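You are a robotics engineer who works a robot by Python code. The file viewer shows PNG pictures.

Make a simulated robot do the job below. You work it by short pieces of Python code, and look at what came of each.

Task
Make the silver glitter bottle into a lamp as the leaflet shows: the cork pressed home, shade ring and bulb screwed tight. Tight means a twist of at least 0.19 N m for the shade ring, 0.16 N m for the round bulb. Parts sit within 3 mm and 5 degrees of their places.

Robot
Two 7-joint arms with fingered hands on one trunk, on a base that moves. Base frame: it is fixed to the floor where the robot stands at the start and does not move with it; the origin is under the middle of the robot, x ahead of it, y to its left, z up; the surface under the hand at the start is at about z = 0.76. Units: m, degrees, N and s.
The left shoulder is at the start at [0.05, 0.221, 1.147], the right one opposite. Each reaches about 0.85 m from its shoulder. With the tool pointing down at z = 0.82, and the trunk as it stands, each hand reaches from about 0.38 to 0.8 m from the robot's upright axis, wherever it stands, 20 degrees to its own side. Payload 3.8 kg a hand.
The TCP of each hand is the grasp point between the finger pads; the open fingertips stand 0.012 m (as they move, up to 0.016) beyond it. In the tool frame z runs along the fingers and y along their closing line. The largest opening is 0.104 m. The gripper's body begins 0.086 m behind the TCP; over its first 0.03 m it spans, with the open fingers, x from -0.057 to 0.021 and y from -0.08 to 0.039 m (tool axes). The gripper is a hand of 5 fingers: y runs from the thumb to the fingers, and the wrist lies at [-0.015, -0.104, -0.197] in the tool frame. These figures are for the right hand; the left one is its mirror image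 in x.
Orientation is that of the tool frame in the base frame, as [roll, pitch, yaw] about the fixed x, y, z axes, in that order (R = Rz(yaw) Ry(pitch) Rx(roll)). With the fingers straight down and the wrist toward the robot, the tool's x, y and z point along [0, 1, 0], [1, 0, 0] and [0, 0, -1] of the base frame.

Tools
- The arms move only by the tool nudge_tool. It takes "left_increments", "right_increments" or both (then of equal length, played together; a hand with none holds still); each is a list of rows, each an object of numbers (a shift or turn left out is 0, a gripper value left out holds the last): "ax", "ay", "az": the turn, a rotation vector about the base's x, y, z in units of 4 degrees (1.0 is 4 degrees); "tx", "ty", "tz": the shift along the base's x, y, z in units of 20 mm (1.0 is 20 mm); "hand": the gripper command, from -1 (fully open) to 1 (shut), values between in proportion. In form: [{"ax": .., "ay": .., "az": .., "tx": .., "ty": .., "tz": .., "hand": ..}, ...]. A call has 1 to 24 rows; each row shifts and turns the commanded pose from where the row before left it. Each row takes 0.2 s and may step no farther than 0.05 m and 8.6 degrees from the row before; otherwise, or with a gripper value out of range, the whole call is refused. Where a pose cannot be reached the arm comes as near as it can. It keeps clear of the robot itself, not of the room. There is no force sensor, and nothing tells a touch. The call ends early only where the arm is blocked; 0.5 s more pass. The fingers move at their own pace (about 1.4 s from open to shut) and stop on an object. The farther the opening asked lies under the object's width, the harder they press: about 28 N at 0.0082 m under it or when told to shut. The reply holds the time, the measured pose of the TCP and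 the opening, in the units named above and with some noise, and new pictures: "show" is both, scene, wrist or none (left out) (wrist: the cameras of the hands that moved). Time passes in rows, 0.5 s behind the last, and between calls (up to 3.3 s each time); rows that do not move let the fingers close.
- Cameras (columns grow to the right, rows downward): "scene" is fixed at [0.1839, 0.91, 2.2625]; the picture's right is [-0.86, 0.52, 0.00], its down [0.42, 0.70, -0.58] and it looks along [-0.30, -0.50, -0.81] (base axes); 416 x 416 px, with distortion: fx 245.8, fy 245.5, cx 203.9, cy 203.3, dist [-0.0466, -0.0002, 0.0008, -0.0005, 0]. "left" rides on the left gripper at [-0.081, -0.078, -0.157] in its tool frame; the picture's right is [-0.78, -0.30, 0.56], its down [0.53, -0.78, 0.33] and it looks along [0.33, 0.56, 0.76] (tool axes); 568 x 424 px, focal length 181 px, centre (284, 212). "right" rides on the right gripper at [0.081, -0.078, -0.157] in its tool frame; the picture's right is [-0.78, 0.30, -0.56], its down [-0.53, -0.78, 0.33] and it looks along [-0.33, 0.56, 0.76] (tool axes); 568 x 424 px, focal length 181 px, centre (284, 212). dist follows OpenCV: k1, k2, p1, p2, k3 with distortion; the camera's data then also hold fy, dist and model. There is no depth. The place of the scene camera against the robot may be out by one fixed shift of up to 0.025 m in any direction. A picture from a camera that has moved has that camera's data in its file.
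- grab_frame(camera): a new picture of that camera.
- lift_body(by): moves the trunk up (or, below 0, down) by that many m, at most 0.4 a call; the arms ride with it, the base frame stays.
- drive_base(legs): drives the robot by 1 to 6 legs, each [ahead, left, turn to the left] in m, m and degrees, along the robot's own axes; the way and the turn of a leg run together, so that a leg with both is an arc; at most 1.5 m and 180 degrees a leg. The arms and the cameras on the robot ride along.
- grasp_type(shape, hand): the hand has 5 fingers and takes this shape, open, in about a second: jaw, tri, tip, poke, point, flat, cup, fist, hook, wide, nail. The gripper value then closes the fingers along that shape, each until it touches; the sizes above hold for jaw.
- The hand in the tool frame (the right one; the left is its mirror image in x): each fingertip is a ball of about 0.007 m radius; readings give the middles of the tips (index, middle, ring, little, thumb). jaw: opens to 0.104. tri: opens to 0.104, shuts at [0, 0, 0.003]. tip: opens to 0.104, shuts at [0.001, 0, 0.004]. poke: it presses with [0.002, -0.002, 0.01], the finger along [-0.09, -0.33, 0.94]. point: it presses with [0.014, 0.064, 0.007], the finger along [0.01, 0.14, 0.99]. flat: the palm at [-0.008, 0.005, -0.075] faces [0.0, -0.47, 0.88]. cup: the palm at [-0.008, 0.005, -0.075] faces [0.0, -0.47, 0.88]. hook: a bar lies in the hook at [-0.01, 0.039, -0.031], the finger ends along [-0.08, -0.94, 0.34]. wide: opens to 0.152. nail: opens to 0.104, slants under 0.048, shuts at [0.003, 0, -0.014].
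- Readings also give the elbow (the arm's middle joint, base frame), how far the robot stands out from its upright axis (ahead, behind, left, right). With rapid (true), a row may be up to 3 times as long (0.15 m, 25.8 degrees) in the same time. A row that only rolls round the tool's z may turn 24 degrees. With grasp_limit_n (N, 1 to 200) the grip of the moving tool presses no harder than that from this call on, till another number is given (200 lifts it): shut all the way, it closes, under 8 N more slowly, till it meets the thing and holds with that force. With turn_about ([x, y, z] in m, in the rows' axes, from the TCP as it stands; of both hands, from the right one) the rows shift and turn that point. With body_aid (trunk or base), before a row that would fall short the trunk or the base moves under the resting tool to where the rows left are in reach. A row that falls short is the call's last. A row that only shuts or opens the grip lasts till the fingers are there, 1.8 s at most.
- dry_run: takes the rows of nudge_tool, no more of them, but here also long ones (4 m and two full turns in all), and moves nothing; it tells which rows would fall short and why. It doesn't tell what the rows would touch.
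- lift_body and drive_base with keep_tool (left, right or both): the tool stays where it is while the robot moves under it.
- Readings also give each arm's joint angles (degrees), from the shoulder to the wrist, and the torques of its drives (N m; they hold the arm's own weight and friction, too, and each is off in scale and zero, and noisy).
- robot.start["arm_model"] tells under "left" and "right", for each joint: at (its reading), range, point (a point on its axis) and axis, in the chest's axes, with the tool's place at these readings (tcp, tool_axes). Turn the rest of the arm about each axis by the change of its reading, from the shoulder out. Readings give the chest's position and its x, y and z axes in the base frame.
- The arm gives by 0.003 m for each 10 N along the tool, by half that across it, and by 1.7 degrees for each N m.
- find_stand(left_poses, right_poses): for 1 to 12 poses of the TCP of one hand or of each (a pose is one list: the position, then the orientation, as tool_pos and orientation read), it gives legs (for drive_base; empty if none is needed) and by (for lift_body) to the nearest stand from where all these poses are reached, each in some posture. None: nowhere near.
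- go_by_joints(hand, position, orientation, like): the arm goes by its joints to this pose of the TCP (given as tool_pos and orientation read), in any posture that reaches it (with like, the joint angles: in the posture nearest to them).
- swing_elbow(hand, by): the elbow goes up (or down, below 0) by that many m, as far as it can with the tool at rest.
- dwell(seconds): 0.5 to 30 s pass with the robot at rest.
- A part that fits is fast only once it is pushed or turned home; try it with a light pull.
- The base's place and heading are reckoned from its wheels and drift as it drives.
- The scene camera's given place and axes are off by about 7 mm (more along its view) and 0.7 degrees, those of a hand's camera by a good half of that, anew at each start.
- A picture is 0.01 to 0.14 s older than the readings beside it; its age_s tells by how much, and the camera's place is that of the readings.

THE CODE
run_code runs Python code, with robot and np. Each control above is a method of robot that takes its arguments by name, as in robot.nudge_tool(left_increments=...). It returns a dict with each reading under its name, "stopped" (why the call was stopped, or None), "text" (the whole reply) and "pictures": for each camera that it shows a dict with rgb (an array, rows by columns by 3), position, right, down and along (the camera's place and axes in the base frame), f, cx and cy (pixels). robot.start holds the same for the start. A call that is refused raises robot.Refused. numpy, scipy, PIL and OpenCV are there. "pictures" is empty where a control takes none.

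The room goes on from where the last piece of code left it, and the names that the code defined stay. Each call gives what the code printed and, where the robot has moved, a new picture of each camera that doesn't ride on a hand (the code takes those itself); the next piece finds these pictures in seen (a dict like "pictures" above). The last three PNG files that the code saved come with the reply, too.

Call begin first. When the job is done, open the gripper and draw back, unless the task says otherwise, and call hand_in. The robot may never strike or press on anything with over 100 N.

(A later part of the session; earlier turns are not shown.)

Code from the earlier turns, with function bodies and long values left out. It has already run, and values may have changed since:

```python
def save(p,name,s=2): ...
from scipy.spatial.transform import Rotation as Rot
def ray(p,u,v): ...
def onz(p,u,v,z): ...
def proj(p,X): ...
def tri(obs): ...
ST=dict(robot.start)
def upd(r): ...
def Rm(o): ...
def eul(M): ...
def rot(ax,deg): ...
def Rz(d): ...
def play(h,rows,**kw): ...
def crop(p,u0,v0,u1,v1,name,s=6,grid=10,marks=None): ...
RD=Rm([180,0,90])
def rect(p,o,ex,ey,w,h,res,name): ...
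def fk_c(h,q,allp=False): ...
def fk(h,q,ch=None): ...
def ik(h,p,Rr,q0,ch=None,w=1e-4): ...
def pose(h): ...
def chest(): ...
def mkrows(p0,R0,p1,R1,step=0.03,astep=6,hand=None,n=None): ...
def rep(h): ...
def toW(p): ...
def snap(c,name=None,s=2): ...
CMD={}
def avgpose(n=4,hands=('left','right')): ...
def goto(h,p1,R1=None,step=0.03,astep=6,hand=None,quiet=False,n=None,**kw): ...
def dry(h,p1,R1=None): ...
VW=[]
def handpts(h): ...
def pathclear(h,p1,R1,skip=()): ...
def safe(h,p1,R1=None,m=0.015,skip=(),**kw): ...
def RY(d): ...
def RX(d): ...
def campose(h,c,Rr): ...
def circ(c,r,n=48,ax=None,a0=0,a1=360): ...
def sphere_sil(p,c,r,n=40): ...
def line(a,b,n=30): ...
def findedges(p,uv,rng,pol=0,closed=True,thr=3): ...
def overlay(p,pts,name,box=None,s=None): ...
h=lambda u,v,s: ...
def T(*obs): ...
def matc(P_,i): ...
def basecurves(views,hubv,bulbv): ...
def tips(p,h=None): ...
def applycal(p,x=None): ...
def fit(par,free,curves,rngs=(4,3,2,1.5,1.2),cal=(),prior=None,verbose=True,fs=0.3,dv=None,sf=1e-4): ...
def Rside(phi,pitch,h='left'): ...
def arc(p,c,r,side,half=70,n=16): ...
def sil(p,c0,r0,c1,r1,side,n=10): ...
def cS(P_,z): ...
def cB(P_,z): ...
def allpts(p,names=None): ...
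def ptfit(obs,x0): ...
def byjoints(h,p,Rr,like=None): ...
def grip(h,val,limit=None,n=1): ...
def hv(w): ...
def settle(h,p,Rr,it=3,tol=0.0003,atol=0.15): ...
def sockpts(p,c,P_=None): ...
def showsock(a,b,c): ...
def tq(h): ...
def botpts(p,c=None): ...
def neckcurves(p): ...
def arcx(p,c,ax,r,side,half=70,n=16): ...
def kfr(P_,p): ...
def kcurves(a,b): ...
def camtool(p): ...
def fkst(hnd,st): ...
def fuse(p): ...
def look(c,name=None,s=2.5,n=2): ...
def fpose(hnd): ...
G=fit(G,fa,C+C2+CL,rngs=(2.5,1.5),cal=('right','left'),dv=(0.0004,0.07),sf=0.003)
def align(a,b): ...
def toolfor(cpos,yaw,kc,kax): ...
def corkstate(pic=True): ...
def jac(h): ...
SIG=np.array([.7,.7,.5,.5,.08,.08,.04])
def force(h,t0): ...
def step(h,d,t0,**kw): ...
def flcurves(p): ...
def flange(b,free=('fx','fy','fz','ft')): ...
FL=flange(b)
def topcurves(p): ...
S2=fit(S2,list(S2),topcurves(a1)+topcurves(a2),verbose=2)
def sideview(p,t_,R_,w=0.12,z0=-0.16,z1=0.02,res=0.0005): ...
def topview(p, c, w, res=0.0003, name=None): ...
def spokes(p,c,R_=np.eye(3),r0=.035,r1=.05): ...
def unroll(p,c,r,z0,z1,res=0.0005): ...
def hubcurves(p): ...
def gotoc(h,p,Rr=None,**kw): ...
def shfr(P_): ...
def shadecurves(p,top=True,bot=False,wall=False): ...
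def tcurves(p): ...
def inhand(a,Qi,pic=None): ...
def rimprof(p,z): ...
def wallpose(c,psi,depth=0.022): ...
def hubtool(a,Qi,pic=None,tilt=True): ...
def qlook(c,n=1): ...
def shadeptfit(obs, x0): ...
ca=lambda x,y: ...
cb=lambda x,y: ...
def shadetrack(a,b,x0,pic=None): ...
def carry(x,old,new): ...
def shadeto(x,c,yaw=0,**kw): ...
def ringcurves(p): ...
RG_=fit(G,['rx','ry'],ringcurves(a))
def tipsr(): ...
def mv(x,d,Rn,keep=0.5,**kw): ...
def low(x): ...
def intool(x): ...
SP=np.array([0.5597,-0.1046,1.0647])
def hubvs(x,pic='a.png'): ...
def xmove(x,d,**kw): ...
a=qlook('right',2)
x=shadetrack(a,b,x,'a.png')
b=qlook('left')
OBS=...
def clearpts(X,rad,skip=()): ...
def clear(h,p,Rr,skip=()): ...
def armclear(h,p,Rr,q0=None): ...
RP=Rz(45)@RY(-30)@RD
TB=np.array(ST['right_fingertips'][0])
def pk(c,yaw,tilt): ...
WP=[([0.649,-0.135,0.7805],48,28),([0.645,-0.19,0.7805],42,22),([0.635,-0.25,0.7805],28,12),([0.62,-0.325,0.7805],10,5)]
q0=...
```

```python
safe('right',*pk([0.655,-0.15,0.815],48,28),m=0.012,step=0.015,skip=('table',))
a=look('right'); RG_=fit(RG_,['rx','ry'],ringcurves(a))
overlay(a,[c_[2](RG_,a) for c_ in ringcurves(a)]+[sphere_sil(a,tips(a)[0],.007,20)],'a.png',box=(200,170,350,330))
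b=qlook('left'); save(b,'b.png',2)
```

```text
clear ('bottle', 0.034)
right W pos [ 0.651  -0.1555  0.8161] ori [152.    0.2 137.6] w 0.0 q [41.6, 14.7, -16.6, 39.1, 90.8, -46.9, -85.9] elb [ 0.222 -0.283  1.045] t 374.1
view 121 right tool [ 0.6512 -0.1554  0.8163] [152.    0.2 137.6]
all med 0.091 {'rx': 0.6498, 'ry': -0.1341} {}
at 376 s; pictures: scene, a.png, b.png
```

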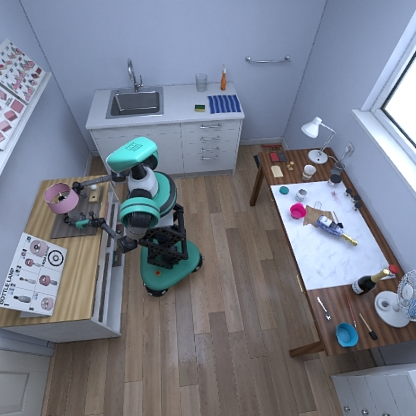

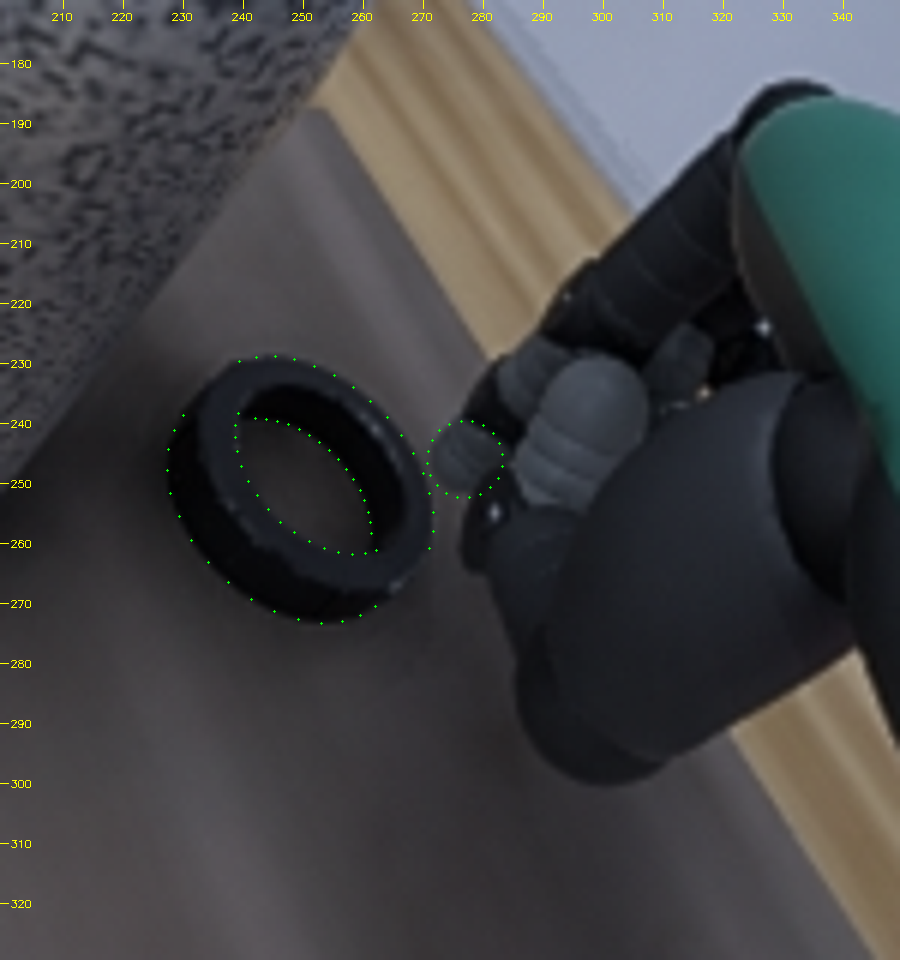

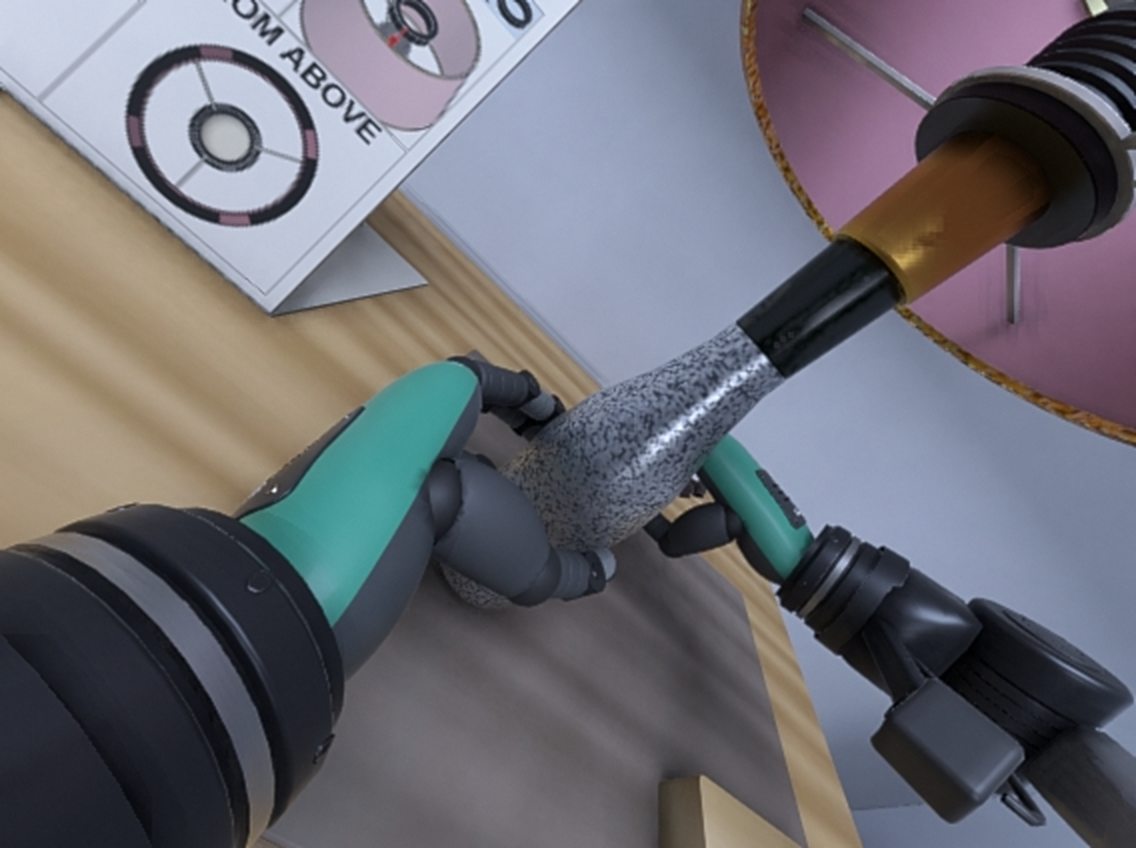

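```python
gotoc('right',*pk([0.652,-0.136,0.80],48,26),step=0.006)
gotoc('right',*pk([0.652,-0.136,0.7812],48,26),step=0.004); print(tq('right'))
gotoc('right',*pk([0.649,-0.19,0.7812],42,22),step=0.006); print(tq('right'))
a=qlook('right'); crop(a,200,170,350,330,'a.png',s=5)
RG_=fit(dict(RG_,rx=.6495,ry=-.177),['rx','ry'],ringcurves(a),rngs=(6,4,2))
assert abs(RG_['ry']+.177)<0.005
gotoc('right',*pk([0.638,-0.25,0.7812],28,12),step=0.007,astep=2)
gotoc('right',*pk([0.62,-0.335,0.7812],10,5),step=0.007,astep=2)
goto('right',CMD['right'][0]+[0.002,0.008,0],step=0.004)
goto('right',CMD['right'][0]+[0,0,0.06],step=0.01)
upd(robot.grasp_type(shape='tri',hand='right')); grip('right',hv(0.072))
a=look('right'); RG_=fit(dict(RG_,rx=.623,ry=-.322),['rx','ry'],ringcurves(a),rngs=(6,4,2))
overlay(a,[c_[2](RG_,a) for c_ in ringcurves(a)],'b.png',box=(200,170,350,330))
```

```text
right W pos [ 0.6493 -0.1423  0.8022] ori [154.   -0.3 137.7] w 0.0 q [42.4, 13.0, -17.8, 36.8, 89.3, -45.5, -85.4] elb [ 0.23  -0.278  1.05 ] t 376.7
right W pos [ 0.6493 -0.1424  0.7828] ori [154.   -0.2 137.7] w 0.0 q [45.8, 10.4, -15.2, 26.6, 91.9, -45.9, -94.2] elb [ 0.246 -0.264  1.059] t 378.1
[21.23  2.93  1.64  7.73  0.58  0.02 -0.12]
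right W pos [ 0.6441 -0.1978  0.7834] ori [158.4   0.  131.6] w 0.0 q [40.5, 18.1, -21.1, 39.2, 88.5, -41.7, -78.6] elb [ 0.217 -0.299  1.045] t 380.4
[21.22  3.24  3.44  7.2   0.62  0.1  -0.17]
all med 0.137 {'rx': 0.6449, 'ry': -0.1817} {}
right W pos [ 0.6332 -0.2523  0.7852] ori [168.    0.2 117.5] w 0.0 q [36.2, 27.1, -28.4, 54.0, 67.1, -36.1, -40.4] elb [ 0.196 -0.338  1.043] t 383.0
right W pos [ 0.6154 -0.3385  0.7877] ori [174.9   0.2  99.7] w 0.0 q [33.3, 33.3, -26.4, 59.6, 48.2, -39.5, -10.8] elb [ 0.176 -0.369  1.046] t 386.1
right W pos [ 0.6158 -0.332   0.7875] ori [174.9   0.3  99.7] w 0.0 q [33.9, 33.2, -28.3, 59.4, 47.8, -38.8, -9.2] elb [ 0.179 -0.369  1.051] t 387.2
right W pos [ 0.6172 -0.3317  0.8462] ori [174.9   0.3  99.7] w 0.0 q [33.6, 37.7, -26.4, 70.3, 46.0, -47.1, -3.0] elb [ 0.171 -0.386  1.06 ] t 388.7
right w 0.0723 tips [[0.009, 0.0427, 0.0041], [-0.0092, 0.0431, 0.004], [-0.0252, -0.0071, -0.055], [-0.0361, -0.008, -0.0618], [-0.0005, -0.0434, 0.0025]]
view 124 right tool [ 0.6174 -0.3314  0.8461] [174.9   0.3  99.7]
all med 0.106 {'rx': 0.6183, 'ry': -0.3233} {}
at 392 s; pictures: scene, a.png, b.png
```

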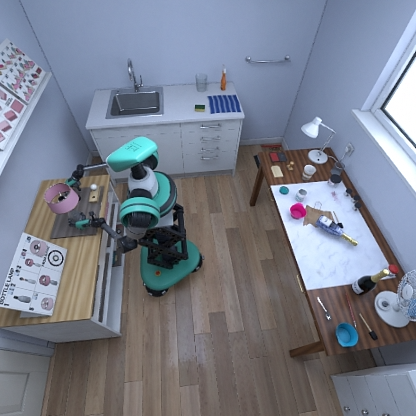

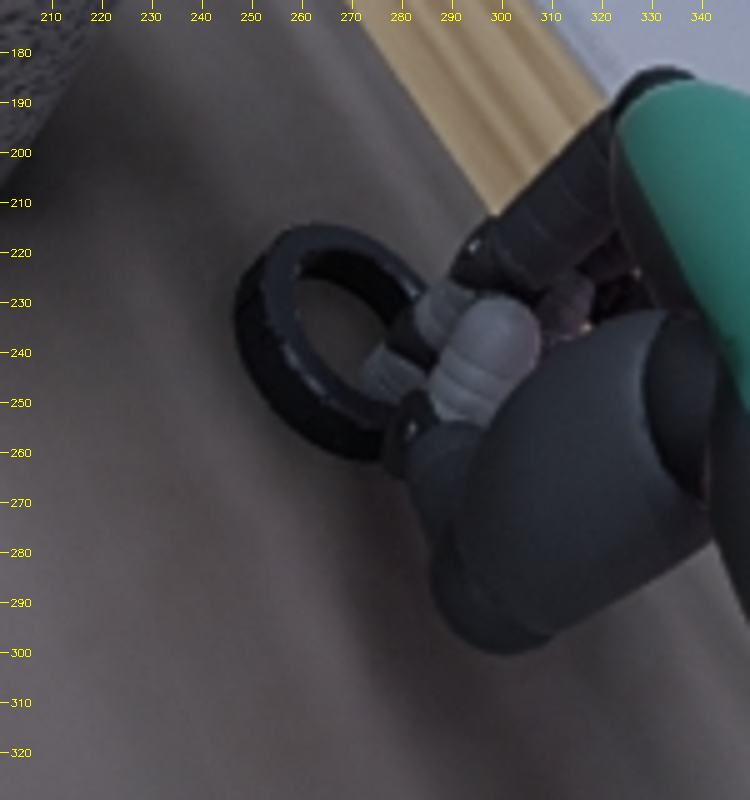

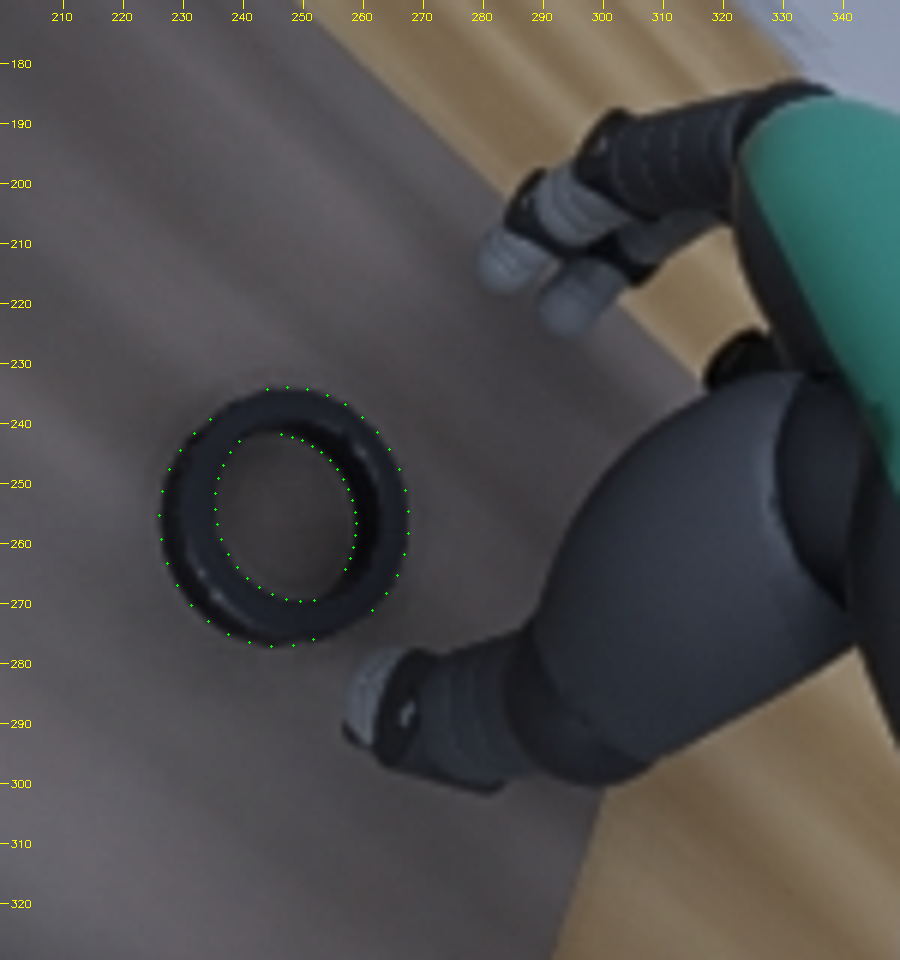

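```python
RGp=np.array([RG_['rx'],RG_['ry'],0]); RH=Rz(10)@RD
gotoc('right',RGp+[0,0,0.81],RH,step=0.01,astep=2)
gotoc('right',RGp+[0,0,0.789],RH,step=0.005)
T0=tq('right')
for i in range(10):
    e,F=step('right',np.array([0,0,-0.001]),T0); print('   z',fpose('right')[0][2].round(4),ST['right_fingertips'][0][2],ST['right_fingertips'][1][2],ST['right_fingertips'][4][2])
    if F[2]<-3: break
```

```text
right W pos [ 0.6186 -0.3242  0.813 ] ori [180.    0.2 100. ] w 0.0723 q [37.9, 32.9, -29.1, 60.6, 45.6, -48.2, -5.9] elb [ 0.192 -0.367  1.062] t 393.3
right W pos [ 0.617  -0.3223  0.7893] ori [-179.9    0.2  100. ] w 0.0723 q [38.0, 31.0, -29.5, 56.0, 45.9, -44.9, -8.2] elb [ 0.195 -0.358  1.055] t 394.6
cmd z 0.7858 lag [ 0.2 -0.6  2.7] F [-0.4  0.3  1. ] w 0.0723 [20.14  6.07  5.23  6.23  0.14  0.7  -0.18]
   z 0.7885 0.0041 0.004 0.0033
cmd z 0.7848 lag [-0.3 -0.6  1.3] F [-0.8  0.1  1.5] w 0.0723 [20.35  6.35  5.14  6.36  0.08  0.67 -0.14]
   z 0.7861 0.0041 0.004 0.0033
cmd z 0.7838 lag [ 0.5 -0.4  1.4] F [-0.6  0.1  1.4] w 0.0723 [20.5   6.23  5.05  6.44  0.08  0.7  -0.17]
   z 0.7851 0.0041 0.004 0.0033
cmd z 0.7828 lag [-1.   0.4  1.5] F [-1.1 -0.3  1.6] w 0.0723 [19.28  7.25  5.45  6.55  0.01  0.64 -0.14]
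   z 0.7843 0.0041 0.004 0.0033
cmd z 0.7818 lag [0.1 0.  1.5] F [ 0.   0.1 -1.9] w 0.0722 [18.23  6.29  4.66  5.48  0.03  0.5  -0.2 ]
   z 0.7833 0.0041 0.004 0.0033
cmd z 0.7808 lag [-0.1  0.2  2. ] F [ 0.1  0.7 -2.8] w 0.0722 [18.4   5.39  3.9   5.51  0.04  0.41 -0.14]
   z 0.7828 0.0041 0.004 0.0033
cmd z 0.7798 lag [-0.4  0.1  3.1] F [ 0.7  0.7 -5.5] w 0.0723 [16.62  5.53  3.84  4.34  0.05  0.26 -0.2 ]
   z 0.7828 0.0041 0.004 0.0033
at 399 s; pictures: scene
```

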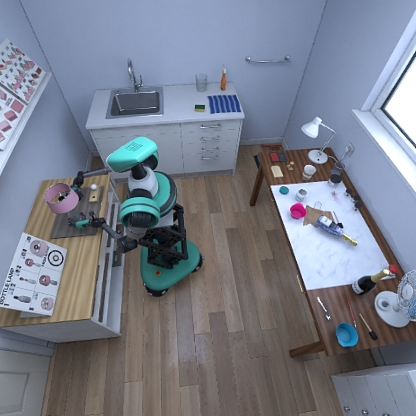

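```python
step('right',np.array([0.0003,0,0.0034]),T0); print(fpose('right')[0])
grip('right',hv(0.062))
grip('right',1,limit=4,n=4)
grip('right',1,limit=8,n=3)
def rfr(P_,p):
    t_,R_=p['rt']; ax=R_@np.array([P_['qa'],P_['qb'],-1]); return t_+R_@np.array([P_['qx'],P_['qy'],P_['qz']]),ax/np.linalg.norm(ax)
def rcurves(p):
    def mk(dz,r,side,half):
        def f(P_,p): c,ax=rfr(P_,p); return arcx(p,c-ax*dz,ax,r,side,half,24)
        return f
    return [('rfar',p,mk(0,G['rro'],'far',90),0,False),('rnear',p,mk(.012,G['rro'],'near',70),0,False),('rin',p,mk(0,G['rri'],'near',70),0,False),('rin2',p,mk(.012,G['rri'],'far',60),0,False),('rin3',p,mk(0,G['rri'],'far',80),0,False)]
def bright(a,g=0.55): a2=dict(a); a2['rgb']=np.clip(255*(a['rgb']/255.)**g,0,255).astype(np.uint8); a2.pop('g',None); return a2
def ringtool(a,Qi,pic=None,free=('qx','qy','qz'),sz=0.001):
    a=bright(a); q=fit(Qi,list(free),rcurves(a),rngs=(3,2,1.5),verbose=0,prior=dict(qz=(Qi['qz'],sz),qa=(0,.02),qb=(0,.02)))
    print('ring in tool',{k:round(float(v),4) for k,v in q.items()},'world',rfr(q,a)[0],'w',ST['right_width'])
    if pic: overlay(a,[c_[2](q,a) for c_ in rcurves(a)],pic,box=(235,195,325,295))
    return q
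a=qlook('right',2); RQ=dict(qx=0.,qy=0.,qz=float(a['tool'][0][2]-0.7835),qa=0.,qb=0.); RQ=ringtool(a,RQ,'a.png',sz=0.0003)
goto('right',CMD['right'][0]+[0,0,0.012],step=0.003)
a=qlook('right',2); RQ1=ringtool(a,RQ); tipsr()
upd(robot.dwell(seconds=3)); a=qlook('right',2); RQ1=ringtool(a,RQ,'b.png',free=list(RQ)); tipsr()
b=qlook('left',2); crop(bright(b,.7),290,260,400,350,'c.png',s=9)
```

```text
cmd z 0.7832 lag [-0.7  0.3  0.5] F [-1.4 -0.1  0.9] w 0.0725 [19.15  6.99  4.91  6.32  0.01  0.51 -0.13]
[ 0.6174 -0.3225  0.7837]
right w 0.0618 tips [[0.0091, 0.0384, 0.0037], [-0.009, 0.0373, 0.0047], [-0.0252, -0.0071, -0.055], [-0.037, -0.0077, -0.0618], [0.0001, -0.0378, 0.0031]]
right w 0.0499 tips [[0.0092, 0.0305, 0.0042], [-0.0087, 0.0311, 0.0046], [-0.0241, -0.0063, -0.061], [-0.0365, -0.008, -0.0672], [0.0009, -0.0338, 0.0028]]
right w 0.0474 tips [[0.0086, 0.0298, 0.0041], [-0.0087, 0.0311, 0.0046], [-0.0248, -0.006, -0.0639], [-0.037, -0.0055, -0.0707], [0.0007, -0.0331, 0.0035]]
ring in tool {'qx': -0.0013, 'qy': -0.0006, 'qz': 0.0003, 'qa': 0.0, 'qb': 0.0} world [ 0.6175 -0.3243  0.7835] w 0.0477
right W pos [ 0.6178 -0.3238  0.7962] ori [-180.     0.4   99.9] w 0.0473 q [38.0, 31.4, -29.3, 57.5, 45.5, -46.0, -7.4] elb [ 0.196 -0.36   1.057] t 405.4
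ring in tool {'qx': -0.0013, 'qy': -0.0005, 'qz': 0.0005, 'qa': 0.0, 'qb': 0.0} world [ 0.6177 -0.3244  0.7956] w 0.0473
tips [[0.0086, 0.0298, 0.0041], [-0.0087, 0.0311, 0.0046], [0.0007, -0.0331, 0.0035]] 0.0473
ring in tool {'qx': -0.0015, 'qy': -0.0006, 'qz': 0.0005, 'qa': -0.0091, 'qb': -0.0069} world [ 0.6177 -0.3246  0.7955] w 0.0474
tips [[0.0086, 0.0298, 0.0041], [-0.0087, 0.0311, 0.0046], [0.0002, -0.0332, 0.0036]] 0.0474
at 411 s; pictures: scene, a.png, b.png, c.png
```

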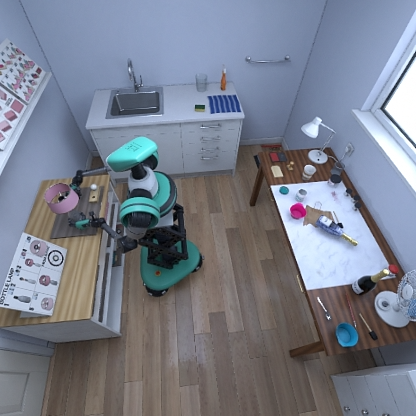

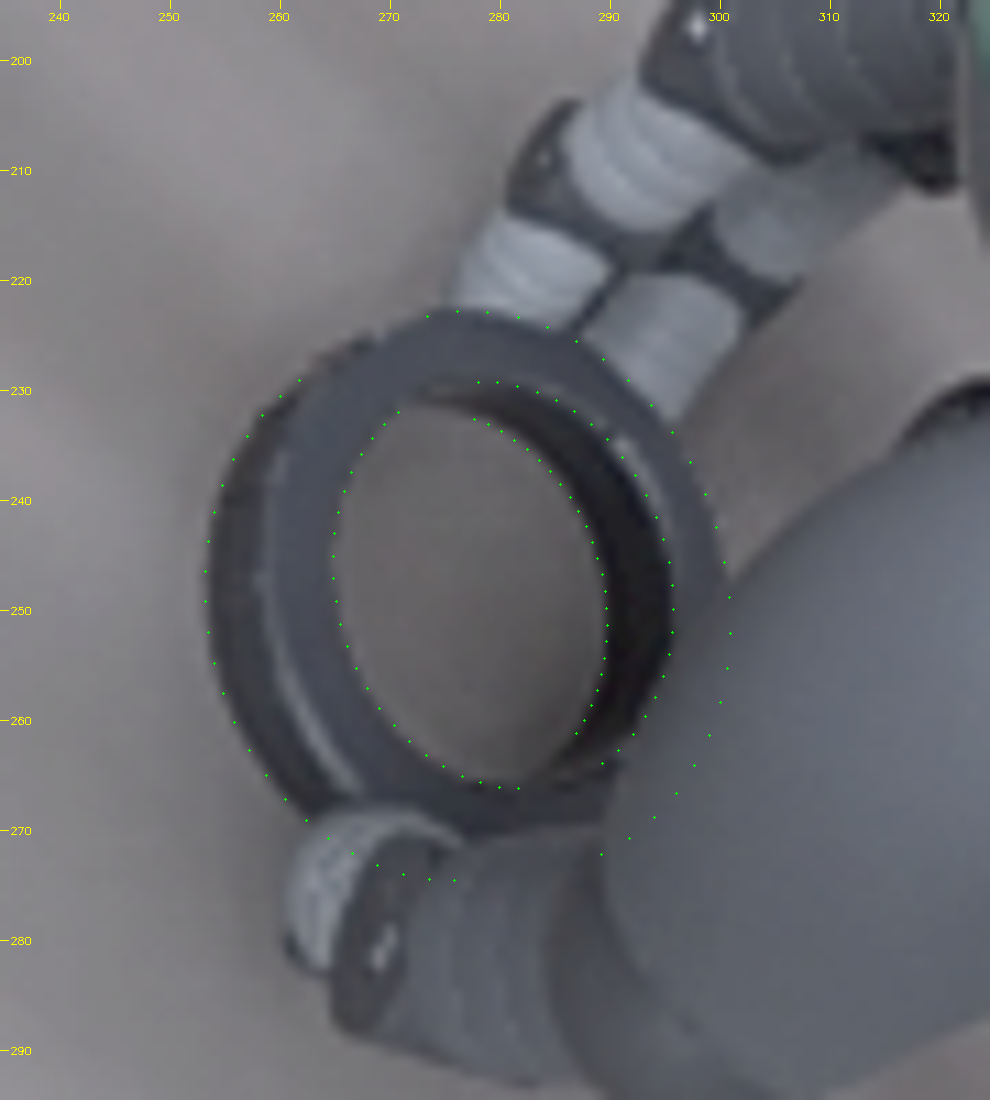

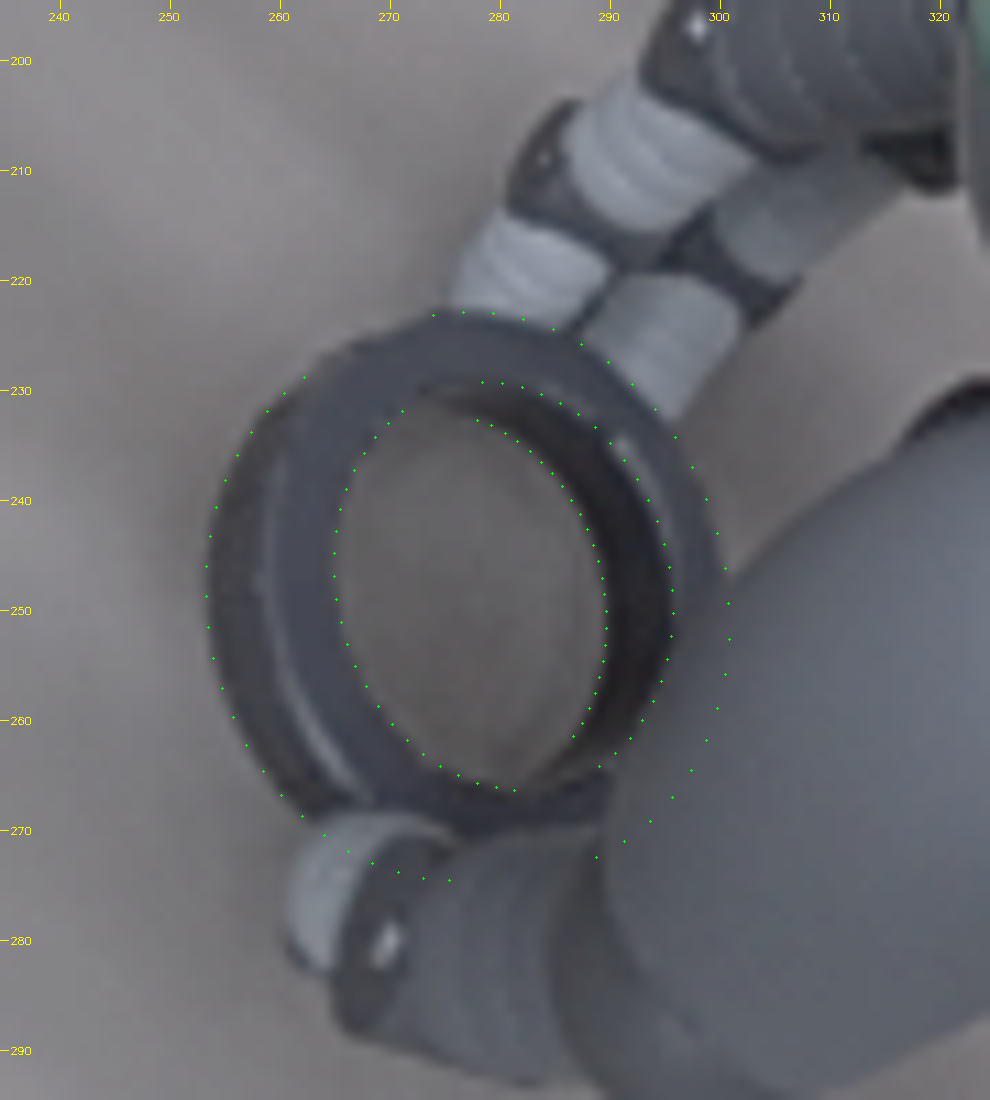

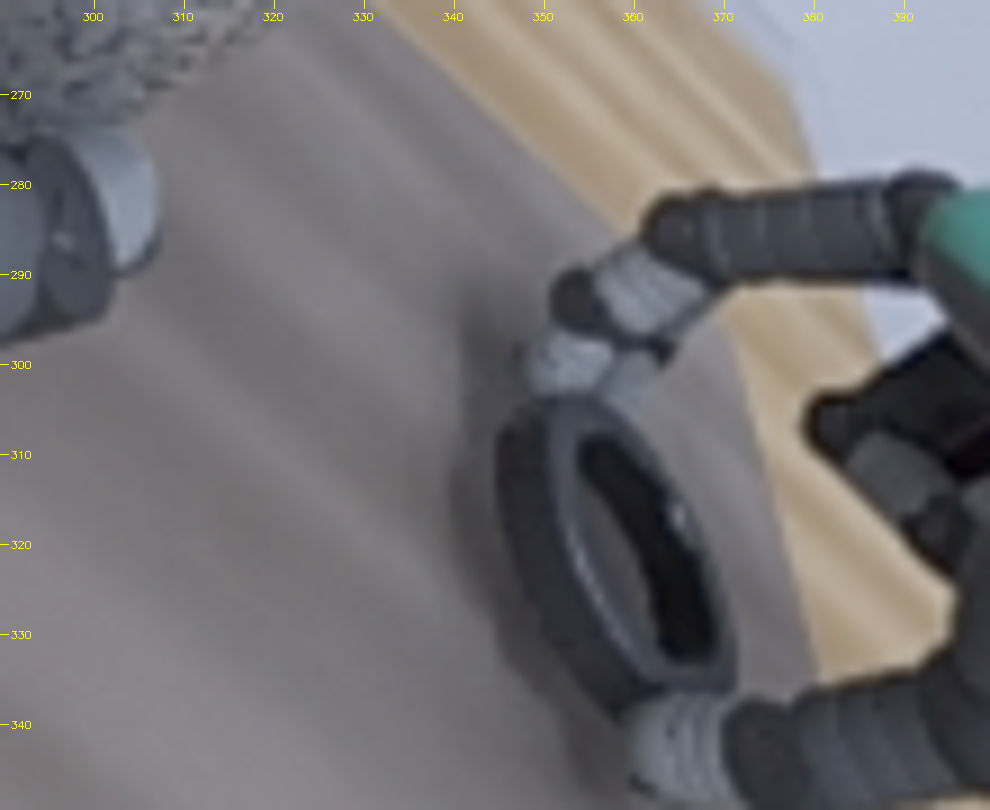

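```python
safe('right',[0.62,-0.36,0.86],RH,skip=('table',),step=0.015)
safe('right',[0.61,-0.36,1.16],RH,step=0.025)
safe('right',[SP[0],SP[1],1.16],Rz(60)@RD,step=0.025)
a=qlook('right',2); RQ1=ringtool(a,RQ)
t_,R_=CMD['right']
for z in (1.078,1.055):
  for y1 in (150,-70):
    rows=mkrows(t_,R_,[SP[0],SP[1],z],R_,n=2)+mkrows(t_,R_,t_,Rz(y1-60)@R_,n=int(abs(y1-60)/10)) if abs(y1-60)<180 else None
    print(z,y1,robot.dry_run(right_increments=rows)['text'].split('\n')[0])
```

```text
clear ('block', 0.03)
right W pos [ 0.6196 -0.3591  0.8625] ori [-180.     0.4   99.9] w 0.0467 q [39.6, 37.6, -26.2, 63.9, 49.6, -53.9, -8.6] elb [ 0.191 -0.386  1.076] t 412.9
clear ('bulb', 0.047)
right W pos [ 0.6098 -0.3615  1.1616] ori [-180.     0.4   99.9] w 0.0467 q [66.6, 43.6, -24.2, 76.0, 53.8, -89.6, -0.7] elb [ 0.236 -0.414  1.177] t 415.8
clear ('shade', 0.024)
right W pos [ 0.5593 -0.1043  1.1613] ori [-179.9    0.3  149.5] w 0.0472 q [68.8, 24.1, -31.3, 82.5, 68.7, -95.6, -20.3] elb [ 0.283 -0.325  1.164] t 418.6
ring in tool {'qx': -0.0015, 'qy': -0.0003, 'qz': 0.0003, 'qa': 0.0, 'qb': 0.0} world [ 0.5607 -0.105   1.1607] w 0.0466
1.078 150 right hand would fall short: row 11 (row 11: joint 6 at its end (1 is at the shoulder); short by 0.003 m and 11.0 degrees; no clear posture reaches the last pose from here; it does with the base 0.1 m ahead and 0.0 to the left; it does with the tool turned by [-24.0, -17.0, 0.0] degrees about the base axes; with body_aid the robot looks for a place from which the rows are in reach)
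1.078 -70 every row is in reach
1.055 150 right hand would fall short: row 11 (row 11: joint 6 at its end (1 is at the shoulder); short by 0.002 m and 11.0 degrees; the last pose is in reach with the trunk moved by -0.1 m; with body_aid the robot looks for a place from which the rows are in reach)
1.055 -70 every row is in reach
at 420 s; pictures: scene
```

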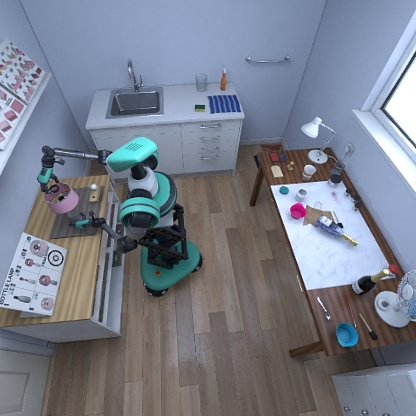

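```python
def yawof(Rr): M=Rr@RD.T; return np.degrees(np.arctan2(M[1,0],M[0,0]))
def err(h='right'):
    t_,R_=fpose(h); return ((t_-CMD[h][0])*1e3).round(1),np.degrees(Rot.from_matrix(R_@CMD[h][1].T).as_rotvec()).round(2)
P0=np.array([SP[0],SP[1],1.145])
safe('right',P0,Rz(120)@RD,m=0.005,astep=5)
for y in range(105,-46,-15):
    t0_=ST['time_s']; goto('right',P0,Rz(y)@RD,astep=4,quiet=True); print(y,*err(),ST['right_joint angles'],tq('right')[4:],round(ST['time_s']-t0_,1))
```

```text
clear ('shade', 0.009)
right W pos [ 0.5595 -0.1052  1.1463] ori [-179.8    0.2 -150.2] w 0.0472 q [88.0, 11.4, -45.9, 37.0, 90.4, -113.6, -87.7] elb [ 0.316 -0.258  1.25 ] t 422.8
105 [ 0.3 -0.4  2. ] [-0.05 -0.22 -0.2 ] [81.9, 17.9, -42.5, 52.2, 90.0, -106.4, -69.5] [ 0.5   0.15 -0.12] 1.3
90 [ 0.1 -0.3  1.6] [-0.2 -0.2  0.1] [77.2, 22.7, -40.7, 64.1, 87.2, -99.5, -53.0] [ 0.45  0.44 -0.13] 1.0
75 [ 0.5 -0.2  0.6] [-0.12 -0.07 -0.  ] [73.7, 27.3, -40.9, 74.3, 83.3, -92.5, -36.7] [ 0.44  0.5  -0.19] 1.3
60 [0.4 0.3 0.5] [-0.21  0.24 -0.3 ] [71.2, 30.3, -41.0, 82.9, 76.5, -88.0, -19.3] [ 0.21  0.63 -0.18] 1.1
45 [0.4 0.8 1.8] [-0.07 -0.07 -0.1 ] [70.0, 32.2, -42.0, 89.8, 68.2, -86.1, -2.0] [-0.03  0.65 -0.13] 1.1
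30 [0.4 0.7 1.3] [0.17 0.1  0.1 ] [70.8, 33.4, -44.8, 94.6, 60.5, -87.0, 15.6] [-0.14  0.64 -0.18] 1.3
15 [0.3 0.2 0.7] [-0.02 -0.32 -0.3 ] [71.4, 32.4, -47.0, 97.9, 51.1, -91.6, 32.7] [-0.43  0.47 -0.14] 1.1
0 [ 0.6 -0.3  0.3] [-0.4 -0.1 -0.2] [72.8, 29.6, -49.3, 98.0, 43.3, -98.6, 47.0] [-0.43  0.38 -0.18] 1.2
-15 [-0.6  0.5  0.8] [0. 0. 0.] [74.1, 26.0, -51.2, 96.4, 37.0, -106.5, 60.0] [-0.55  0.37 -0.18] 1.2
-30 [-0.7  0.9  1.4] [0.05 0.09 0.  ] [76.1, 21.8, -53.7, 92.3, 32.5, -114.1, 72.3] [-0.66  0.15 -0.14] 1.0
-45 [ 0.5 -0.9  1.9] [-0.  -0.   0.2] [89.0, 22.4, -69.9, 86.1, 45.7, -115.2, 92.4] [-0.67  0.07 -0.17] 1.2
at 436 s; pictures: scene
```

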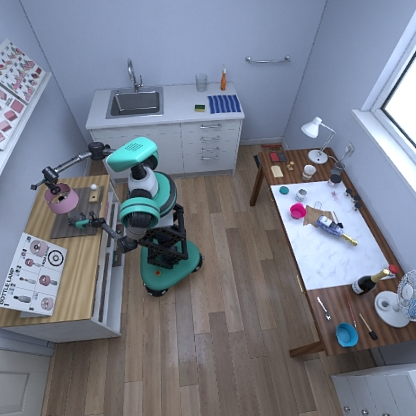

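```python
goto('right',P0,Rz(35)@RD,astep=6,quiet=True); goto('right',P0,Rz(115)@RD,astep=6)
RC=np.array([RQ1['qx'],RQ1['qy'],0])
def axpose(c,z,yaw,off=None):
    Rr=Rz(yaw)@RD; return np.array([c[0],c[1],z])-Rr@(RC if off is None else off),Rr
gotoc('right',*axpose(SP,1.10,115),step=0.008)
gotoc('right',*axpose(SP,1.083,115),step=0.004)
def ringvs(pic='a.png'):
    a=qlook('right',2); q=ringtool(a,RQ1); c,_=rfr(q,a); ab=bright(a)
    s=fit(S2,['sx','sy'],topcurves(ab)[:1],rngs=(2.5,2,1.5),verbose=0); print('socket',round(s['sx'],4),round(s['sy'],4),'off',((c[:2]-[s['sx'],s['sy']])*1e3).round(1))
    overlay(ab,[c_[2](q,a) for c_ in rcurves(a)]+[topcurves(a)[0][2](s,a)],pic,box=(235,195,325,295))
    return c,np.array([s['sx'],s['sy']])
c,s=ringvs()
b=qlook('left'); crop(b,400,0,568,170,'b.png',s=5)
```

```text
right W pos [ 0.5587 -0.1052  1.1463] ori [-179.6    0.  -155.2] w 0.0471 q [89.6, 16.8, -57.3, 42.7, 102.1, -107.1, -81.6] elb [ 0.316 -0.278  1.253] t 442.3
right W pos [ 0.559  -0.1039  1.0993] ori [ 180.     0.2 -155.3] w 0.0471 q [84.8, 19.0, -59.3, 46.4, 102.6, -102.7, -83.2] elb [ 0.309 -0.289  1.228] t 443.9
right W pos [ 0.5576 -0.1043  1.0845] ori [ 179.9    0.2 -155.3] w 0.0473 q [82.8, 19.8, -59.2, 47.9, 102.1, -101.5, -83.6] elb [ 0.308 -0.294  1.216] t 445.3
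ring in tool {'qx': -0.0017, 'qy': -0.0008, 'qz': -0.0, 'qa': 0.0, 'qb': 0.0} world [ 0.56   -0.1047  1.0841] w 0.0473
socket 0.5612 -0.0996 off [-1.2 -5.1]
at 447 s; pictures: scene, a.png, b.png
```

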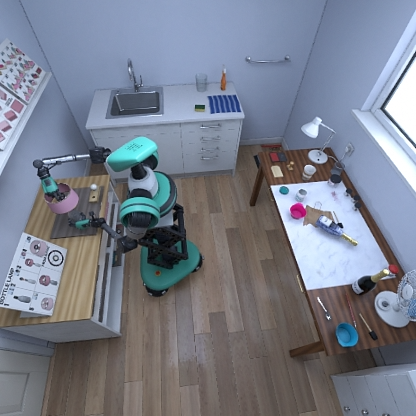

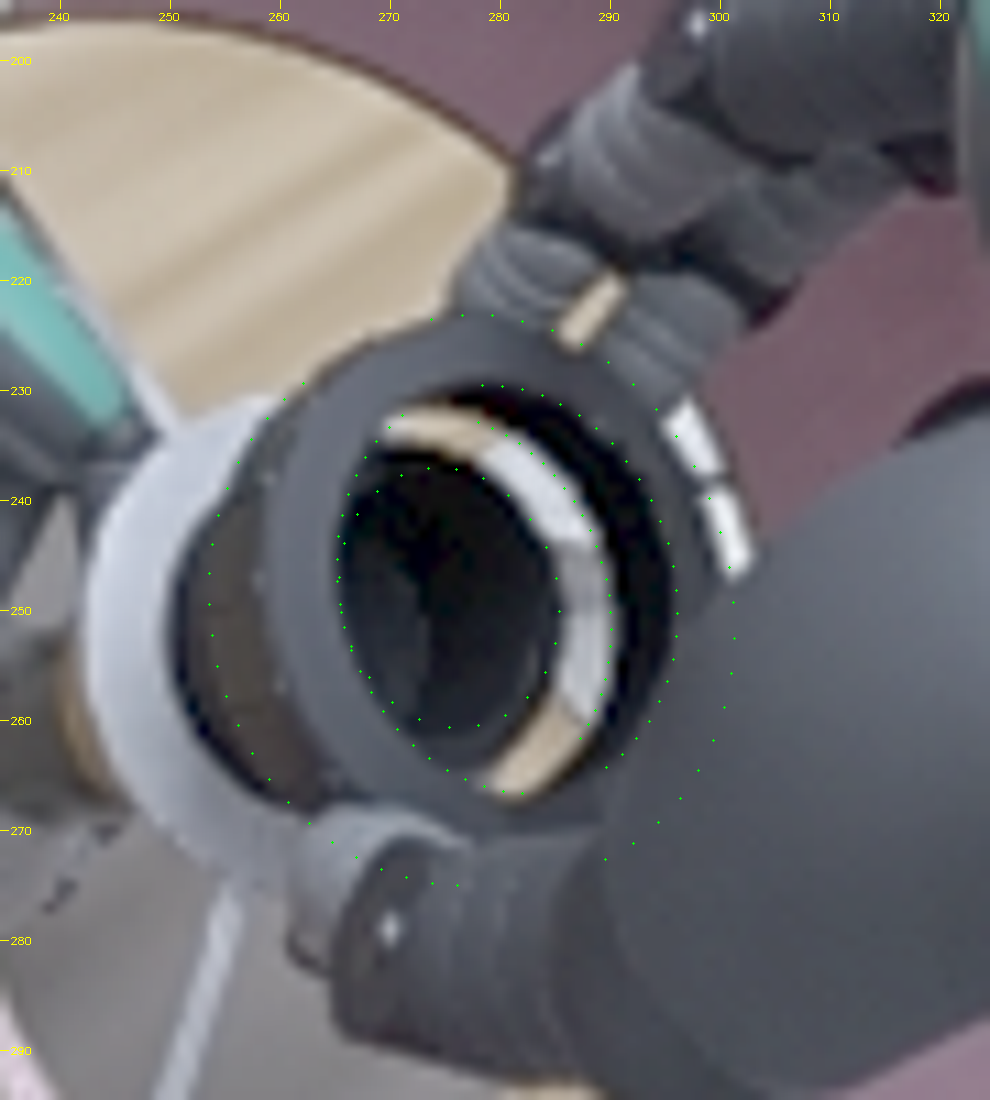

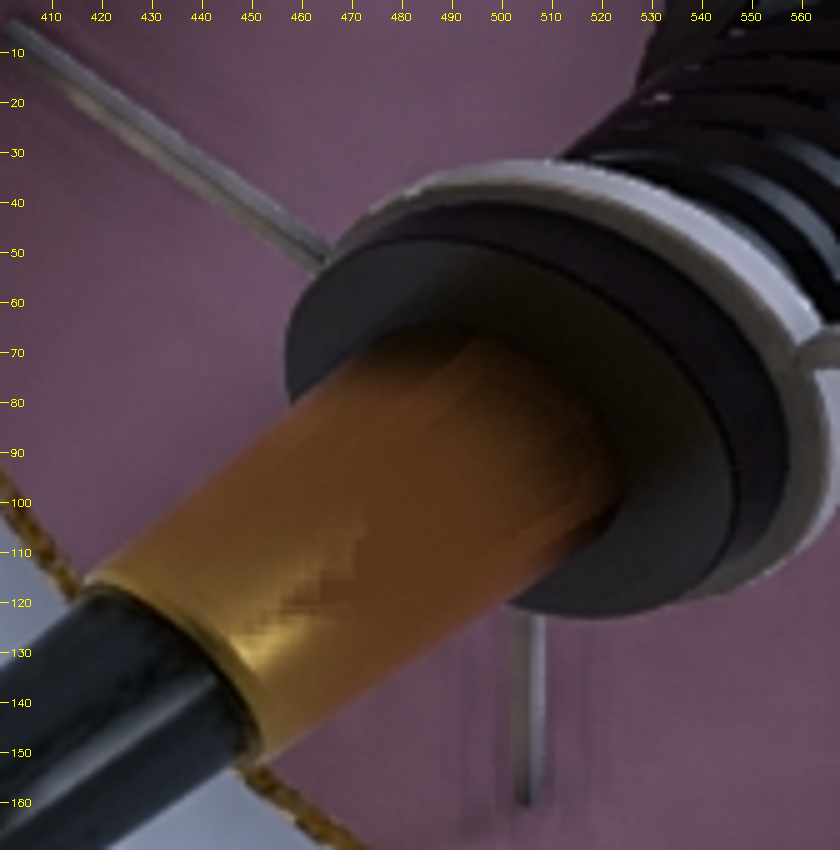

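```python
def hubnear(p): return [('hubo',p,lambda P_,p:arc(p,[P_['sx'],P_['sy'],1.040],G['hro'],'near',62,24),0,False),('sout',p,lambda P_,p:arc(p,[P_['sx'],P_['sy'],1.0647],0.0178,'far',60,16),0,False)]
def ringvs(pic='a.png',both=True):
    a=qlook('right',2); q=ringtool(a,RQ1); c,_=rfr(q,a); ab=bright(a)
    cs=hubnear(ab) if both else hubnear(ab)[:1]
    s=fit(S2,['sx','sy'],cs,rngs=(2.5,2,1.5),verbose=0); print('socket',round(s['sx'],4),round(s['sy'],4),'off',((c[:2]-[s['sx'],s['sy']])*1e3).round(1))
    overlay(ab,[c_[2](q,a) for c_ in rcurves(a)]+[c_[2](s,a) for c_ in cs],pic,box=(235,195,325,295))
    return c,np.array([s['sx'],s['sy']])
c,s=ringvs()
def lamp(b=None):
    b=b or qlook('left'); f=fit(FL,['fx','fy'],flcurves(b),rngs=(5,3,2,1.5),verbose=0)
    g=fit(G,['bx','by'],neckcurves(b)[:2],rngs=(3,2,1.5),prior=dict(bx=(.5602,.001),by=(-.1048,.001)),verbose=0)
    print('flange',round(f['fx'],4),round(f['fy'],4),'neck',round(g['bx'],4),round(g['by'],4),'left',b['tool'][0],ST['left_width'],np.array(ST['left_fingertips'])[[0,1,4]].tolist())
FL.update(fz=1.035,fx=.56,fy=-.1045); lamp(VW[39]); lamp()
```

```text
ring in tool {'qx': -0.0018, 'qy': -0.001, 'qz': -0.0002, 'qa': 0.0, 'qb': 0.0} world [ 0.5602 -0.1048  1.0843] w 0.0472
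socket 0.5599 -0.1027 off [ 0.3 -2.1]
flange 0.5602 -0.1043 neck 0.5601 -0.1041 left [ 0.5597 -0.1034  0.8529] 0.061 [[-0.0092, 0.0381, 0.0042], [0.0085, 0.0388, 0.0046], [-0.0005, -0.0385, 0.0025]]
flange 0.5601 -0.1036 neck 0.56 -0.1033 left [ 0.5606 -0.1041  0.853 ] 0.061 [[-0.0092, 0.0381, 0.0042], [0.0085, 0.0388, 0.0046], [-0.0005, -0.0385, 0.0025]]
at 448 s; pictures: scene, a.png
```

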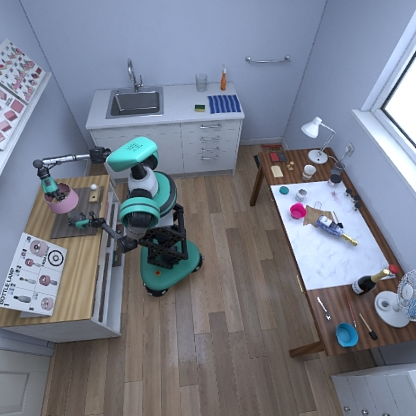

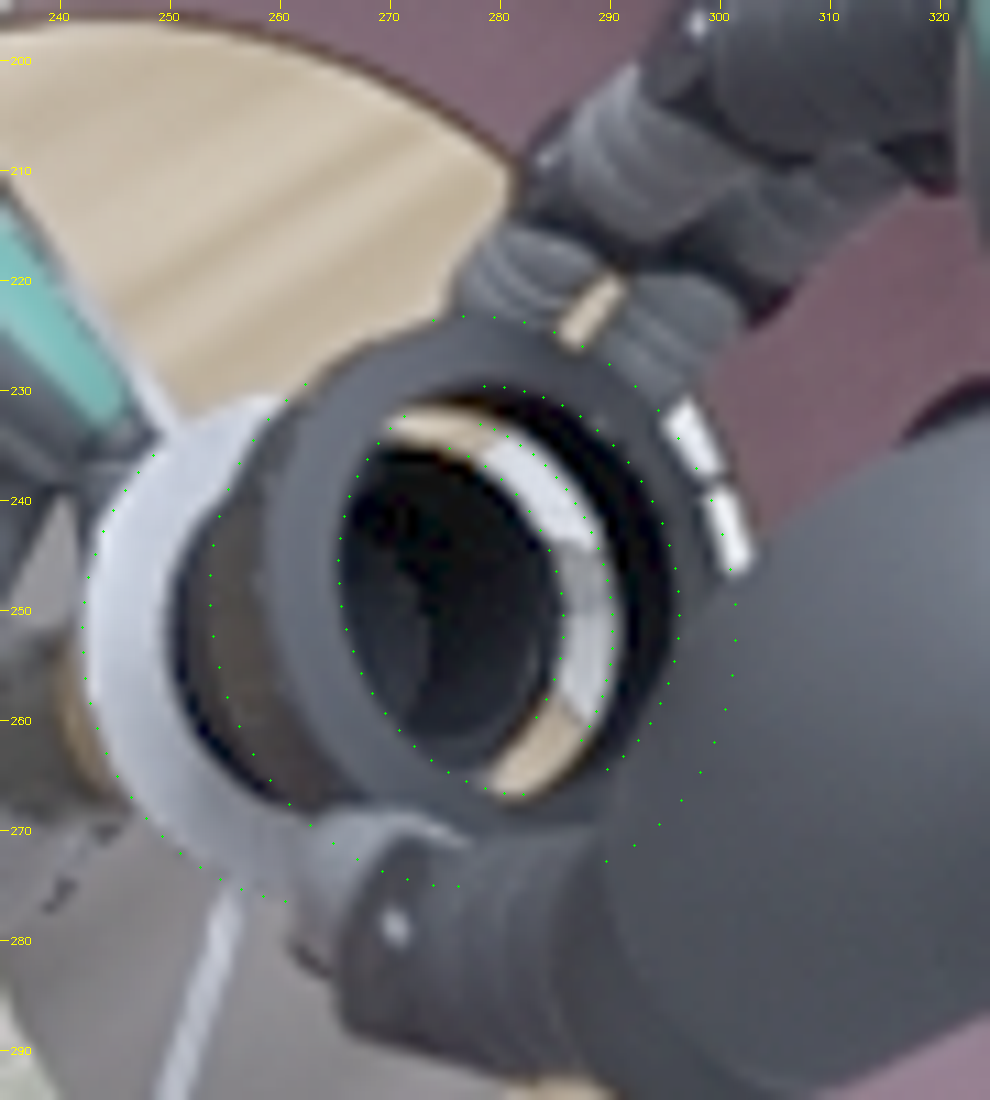

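```python
AX=np.array([0.560,-0.1033])
goto('right',CMD['right'][0]+[-0.0002,0.0015,-0.003],step=0.002,quiet=True); T0=tq('right')
c,s=ringvs()
def wrench(h,t0):
    J=jac(h); A=np.vstack([J/SIG[:,None],np.diag([1/6.,1/6.,1/20.,1/.15,1/.15,1/1.])]); y=np.r_[(tq(h)-t0)/SIG,np.zeros(6)]
    return np.linalg.lstsq(A,y,rcond=None)[0]
for i in range(10):
    e,F=step('right',np.array([0,0,-0.002]),T0); print('   z',fpose('right')[0][2].round(4))
    if F[2]<-2.5: break
c,s=ringvs(both=False)
b=qlook('left'); crop(b,400,0,568,170,'b.png',s=5)
```

```text
ring in tool {'qx': -0.0017, 'qy': -0.0011, 'qz': -0.0004, 'qa': 0.0, 'qb': 0.0} world [ 0.561  -0.1042  1.0815] w 0.0472
socket 0.5604 -0.1037 off [ 0.6 -0.4]
cmd z 1.0781 lag [0.5 0.  0.2] F [-0.   0.5 -0.2] w 0.0472 [24.44  1.39  6.48  3.67  0.66  0.12 -0.14]
   z 1.0783
cmd z 1.0761 lag [ 0.7 -0.8  1.2] F [-0.   0.6 -0.8] w 0.0472 [24.49  0.52  6.26  3.29  0.59  0.1  -0.17]
   z 1.0773
cmd z 1.0741 lag [ 0.6 -0.8  1.6] F [ 0.2  0.4 -0.1] w 0.0472 [24.43  1.53  6.53  3.93  0.63  0.13 -0.17]
   z 1.0757
cmd z 1.0721 lag [ 0.8 -0.3  1.3] F [ 0.1  0.6 -1.1] w 0.0472 [24.26  0.55  6.29  3.24  0.57  0.11 -0.19]
   z 1.0734
cmd z 1.0701 lag [0.6 0.1 1.3] F [ 0.1  0.5 -0.1] w 0.0472 [24.27  1.58  6.64  3.74  0.65  0.14 -0.13]
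   z 1.0714
cmd z 1.0681 lag [-0.4  0.   1. ] F [ 0.1  0.5 -1.3] w 0.0472 [24.22  0.5   6.23  3.25  0.53  0.1  -0.19]
   z 1.0691
cmd z 1.0661 lag [ 0.8 -0.5  2. ] F [ 0.1  0.7 -1.3] w 0.0469 [24.14  0.46  6.27  3.38  0.55  0.12 -0.18]
   z 1.0681
cmd z 1.0641 lag [1.4 0.1 1.2] F [-0.5 -0.1 -1. ] w 0.047 [24.31  0.74  6.22  3.45  0.49 -0.06 -0.14]
   z 1.0653
cmd z 1.0621 lag [ 1.  -0.2  1.8] F [-0.4 -0.3  0.5] w 0.047 [25.26  0.94  6.41  3.47  0.63 -0.09 -0.15]
   z 1.0639
cmd z 1.0601 lag [0.9 0.4 3.8] F [-0.7  0.3 -3.4] w 0.0468 [23.21  0.81  5.18  2.96  0.35 -0.04 -0.16]
   z 1.0639
ring in tool {'qx': -0.0018, 'qy': -0.0005, 'qz': 0.0002, 'qa': 0.0, 'qb': 0.0} world [ 0.5601 -0.1032  1.0635] w 0.0468
socket 0.5594 -0.104 off [0.7 0.7]
at 459 s; pictures: scene, a.png, b.png
```

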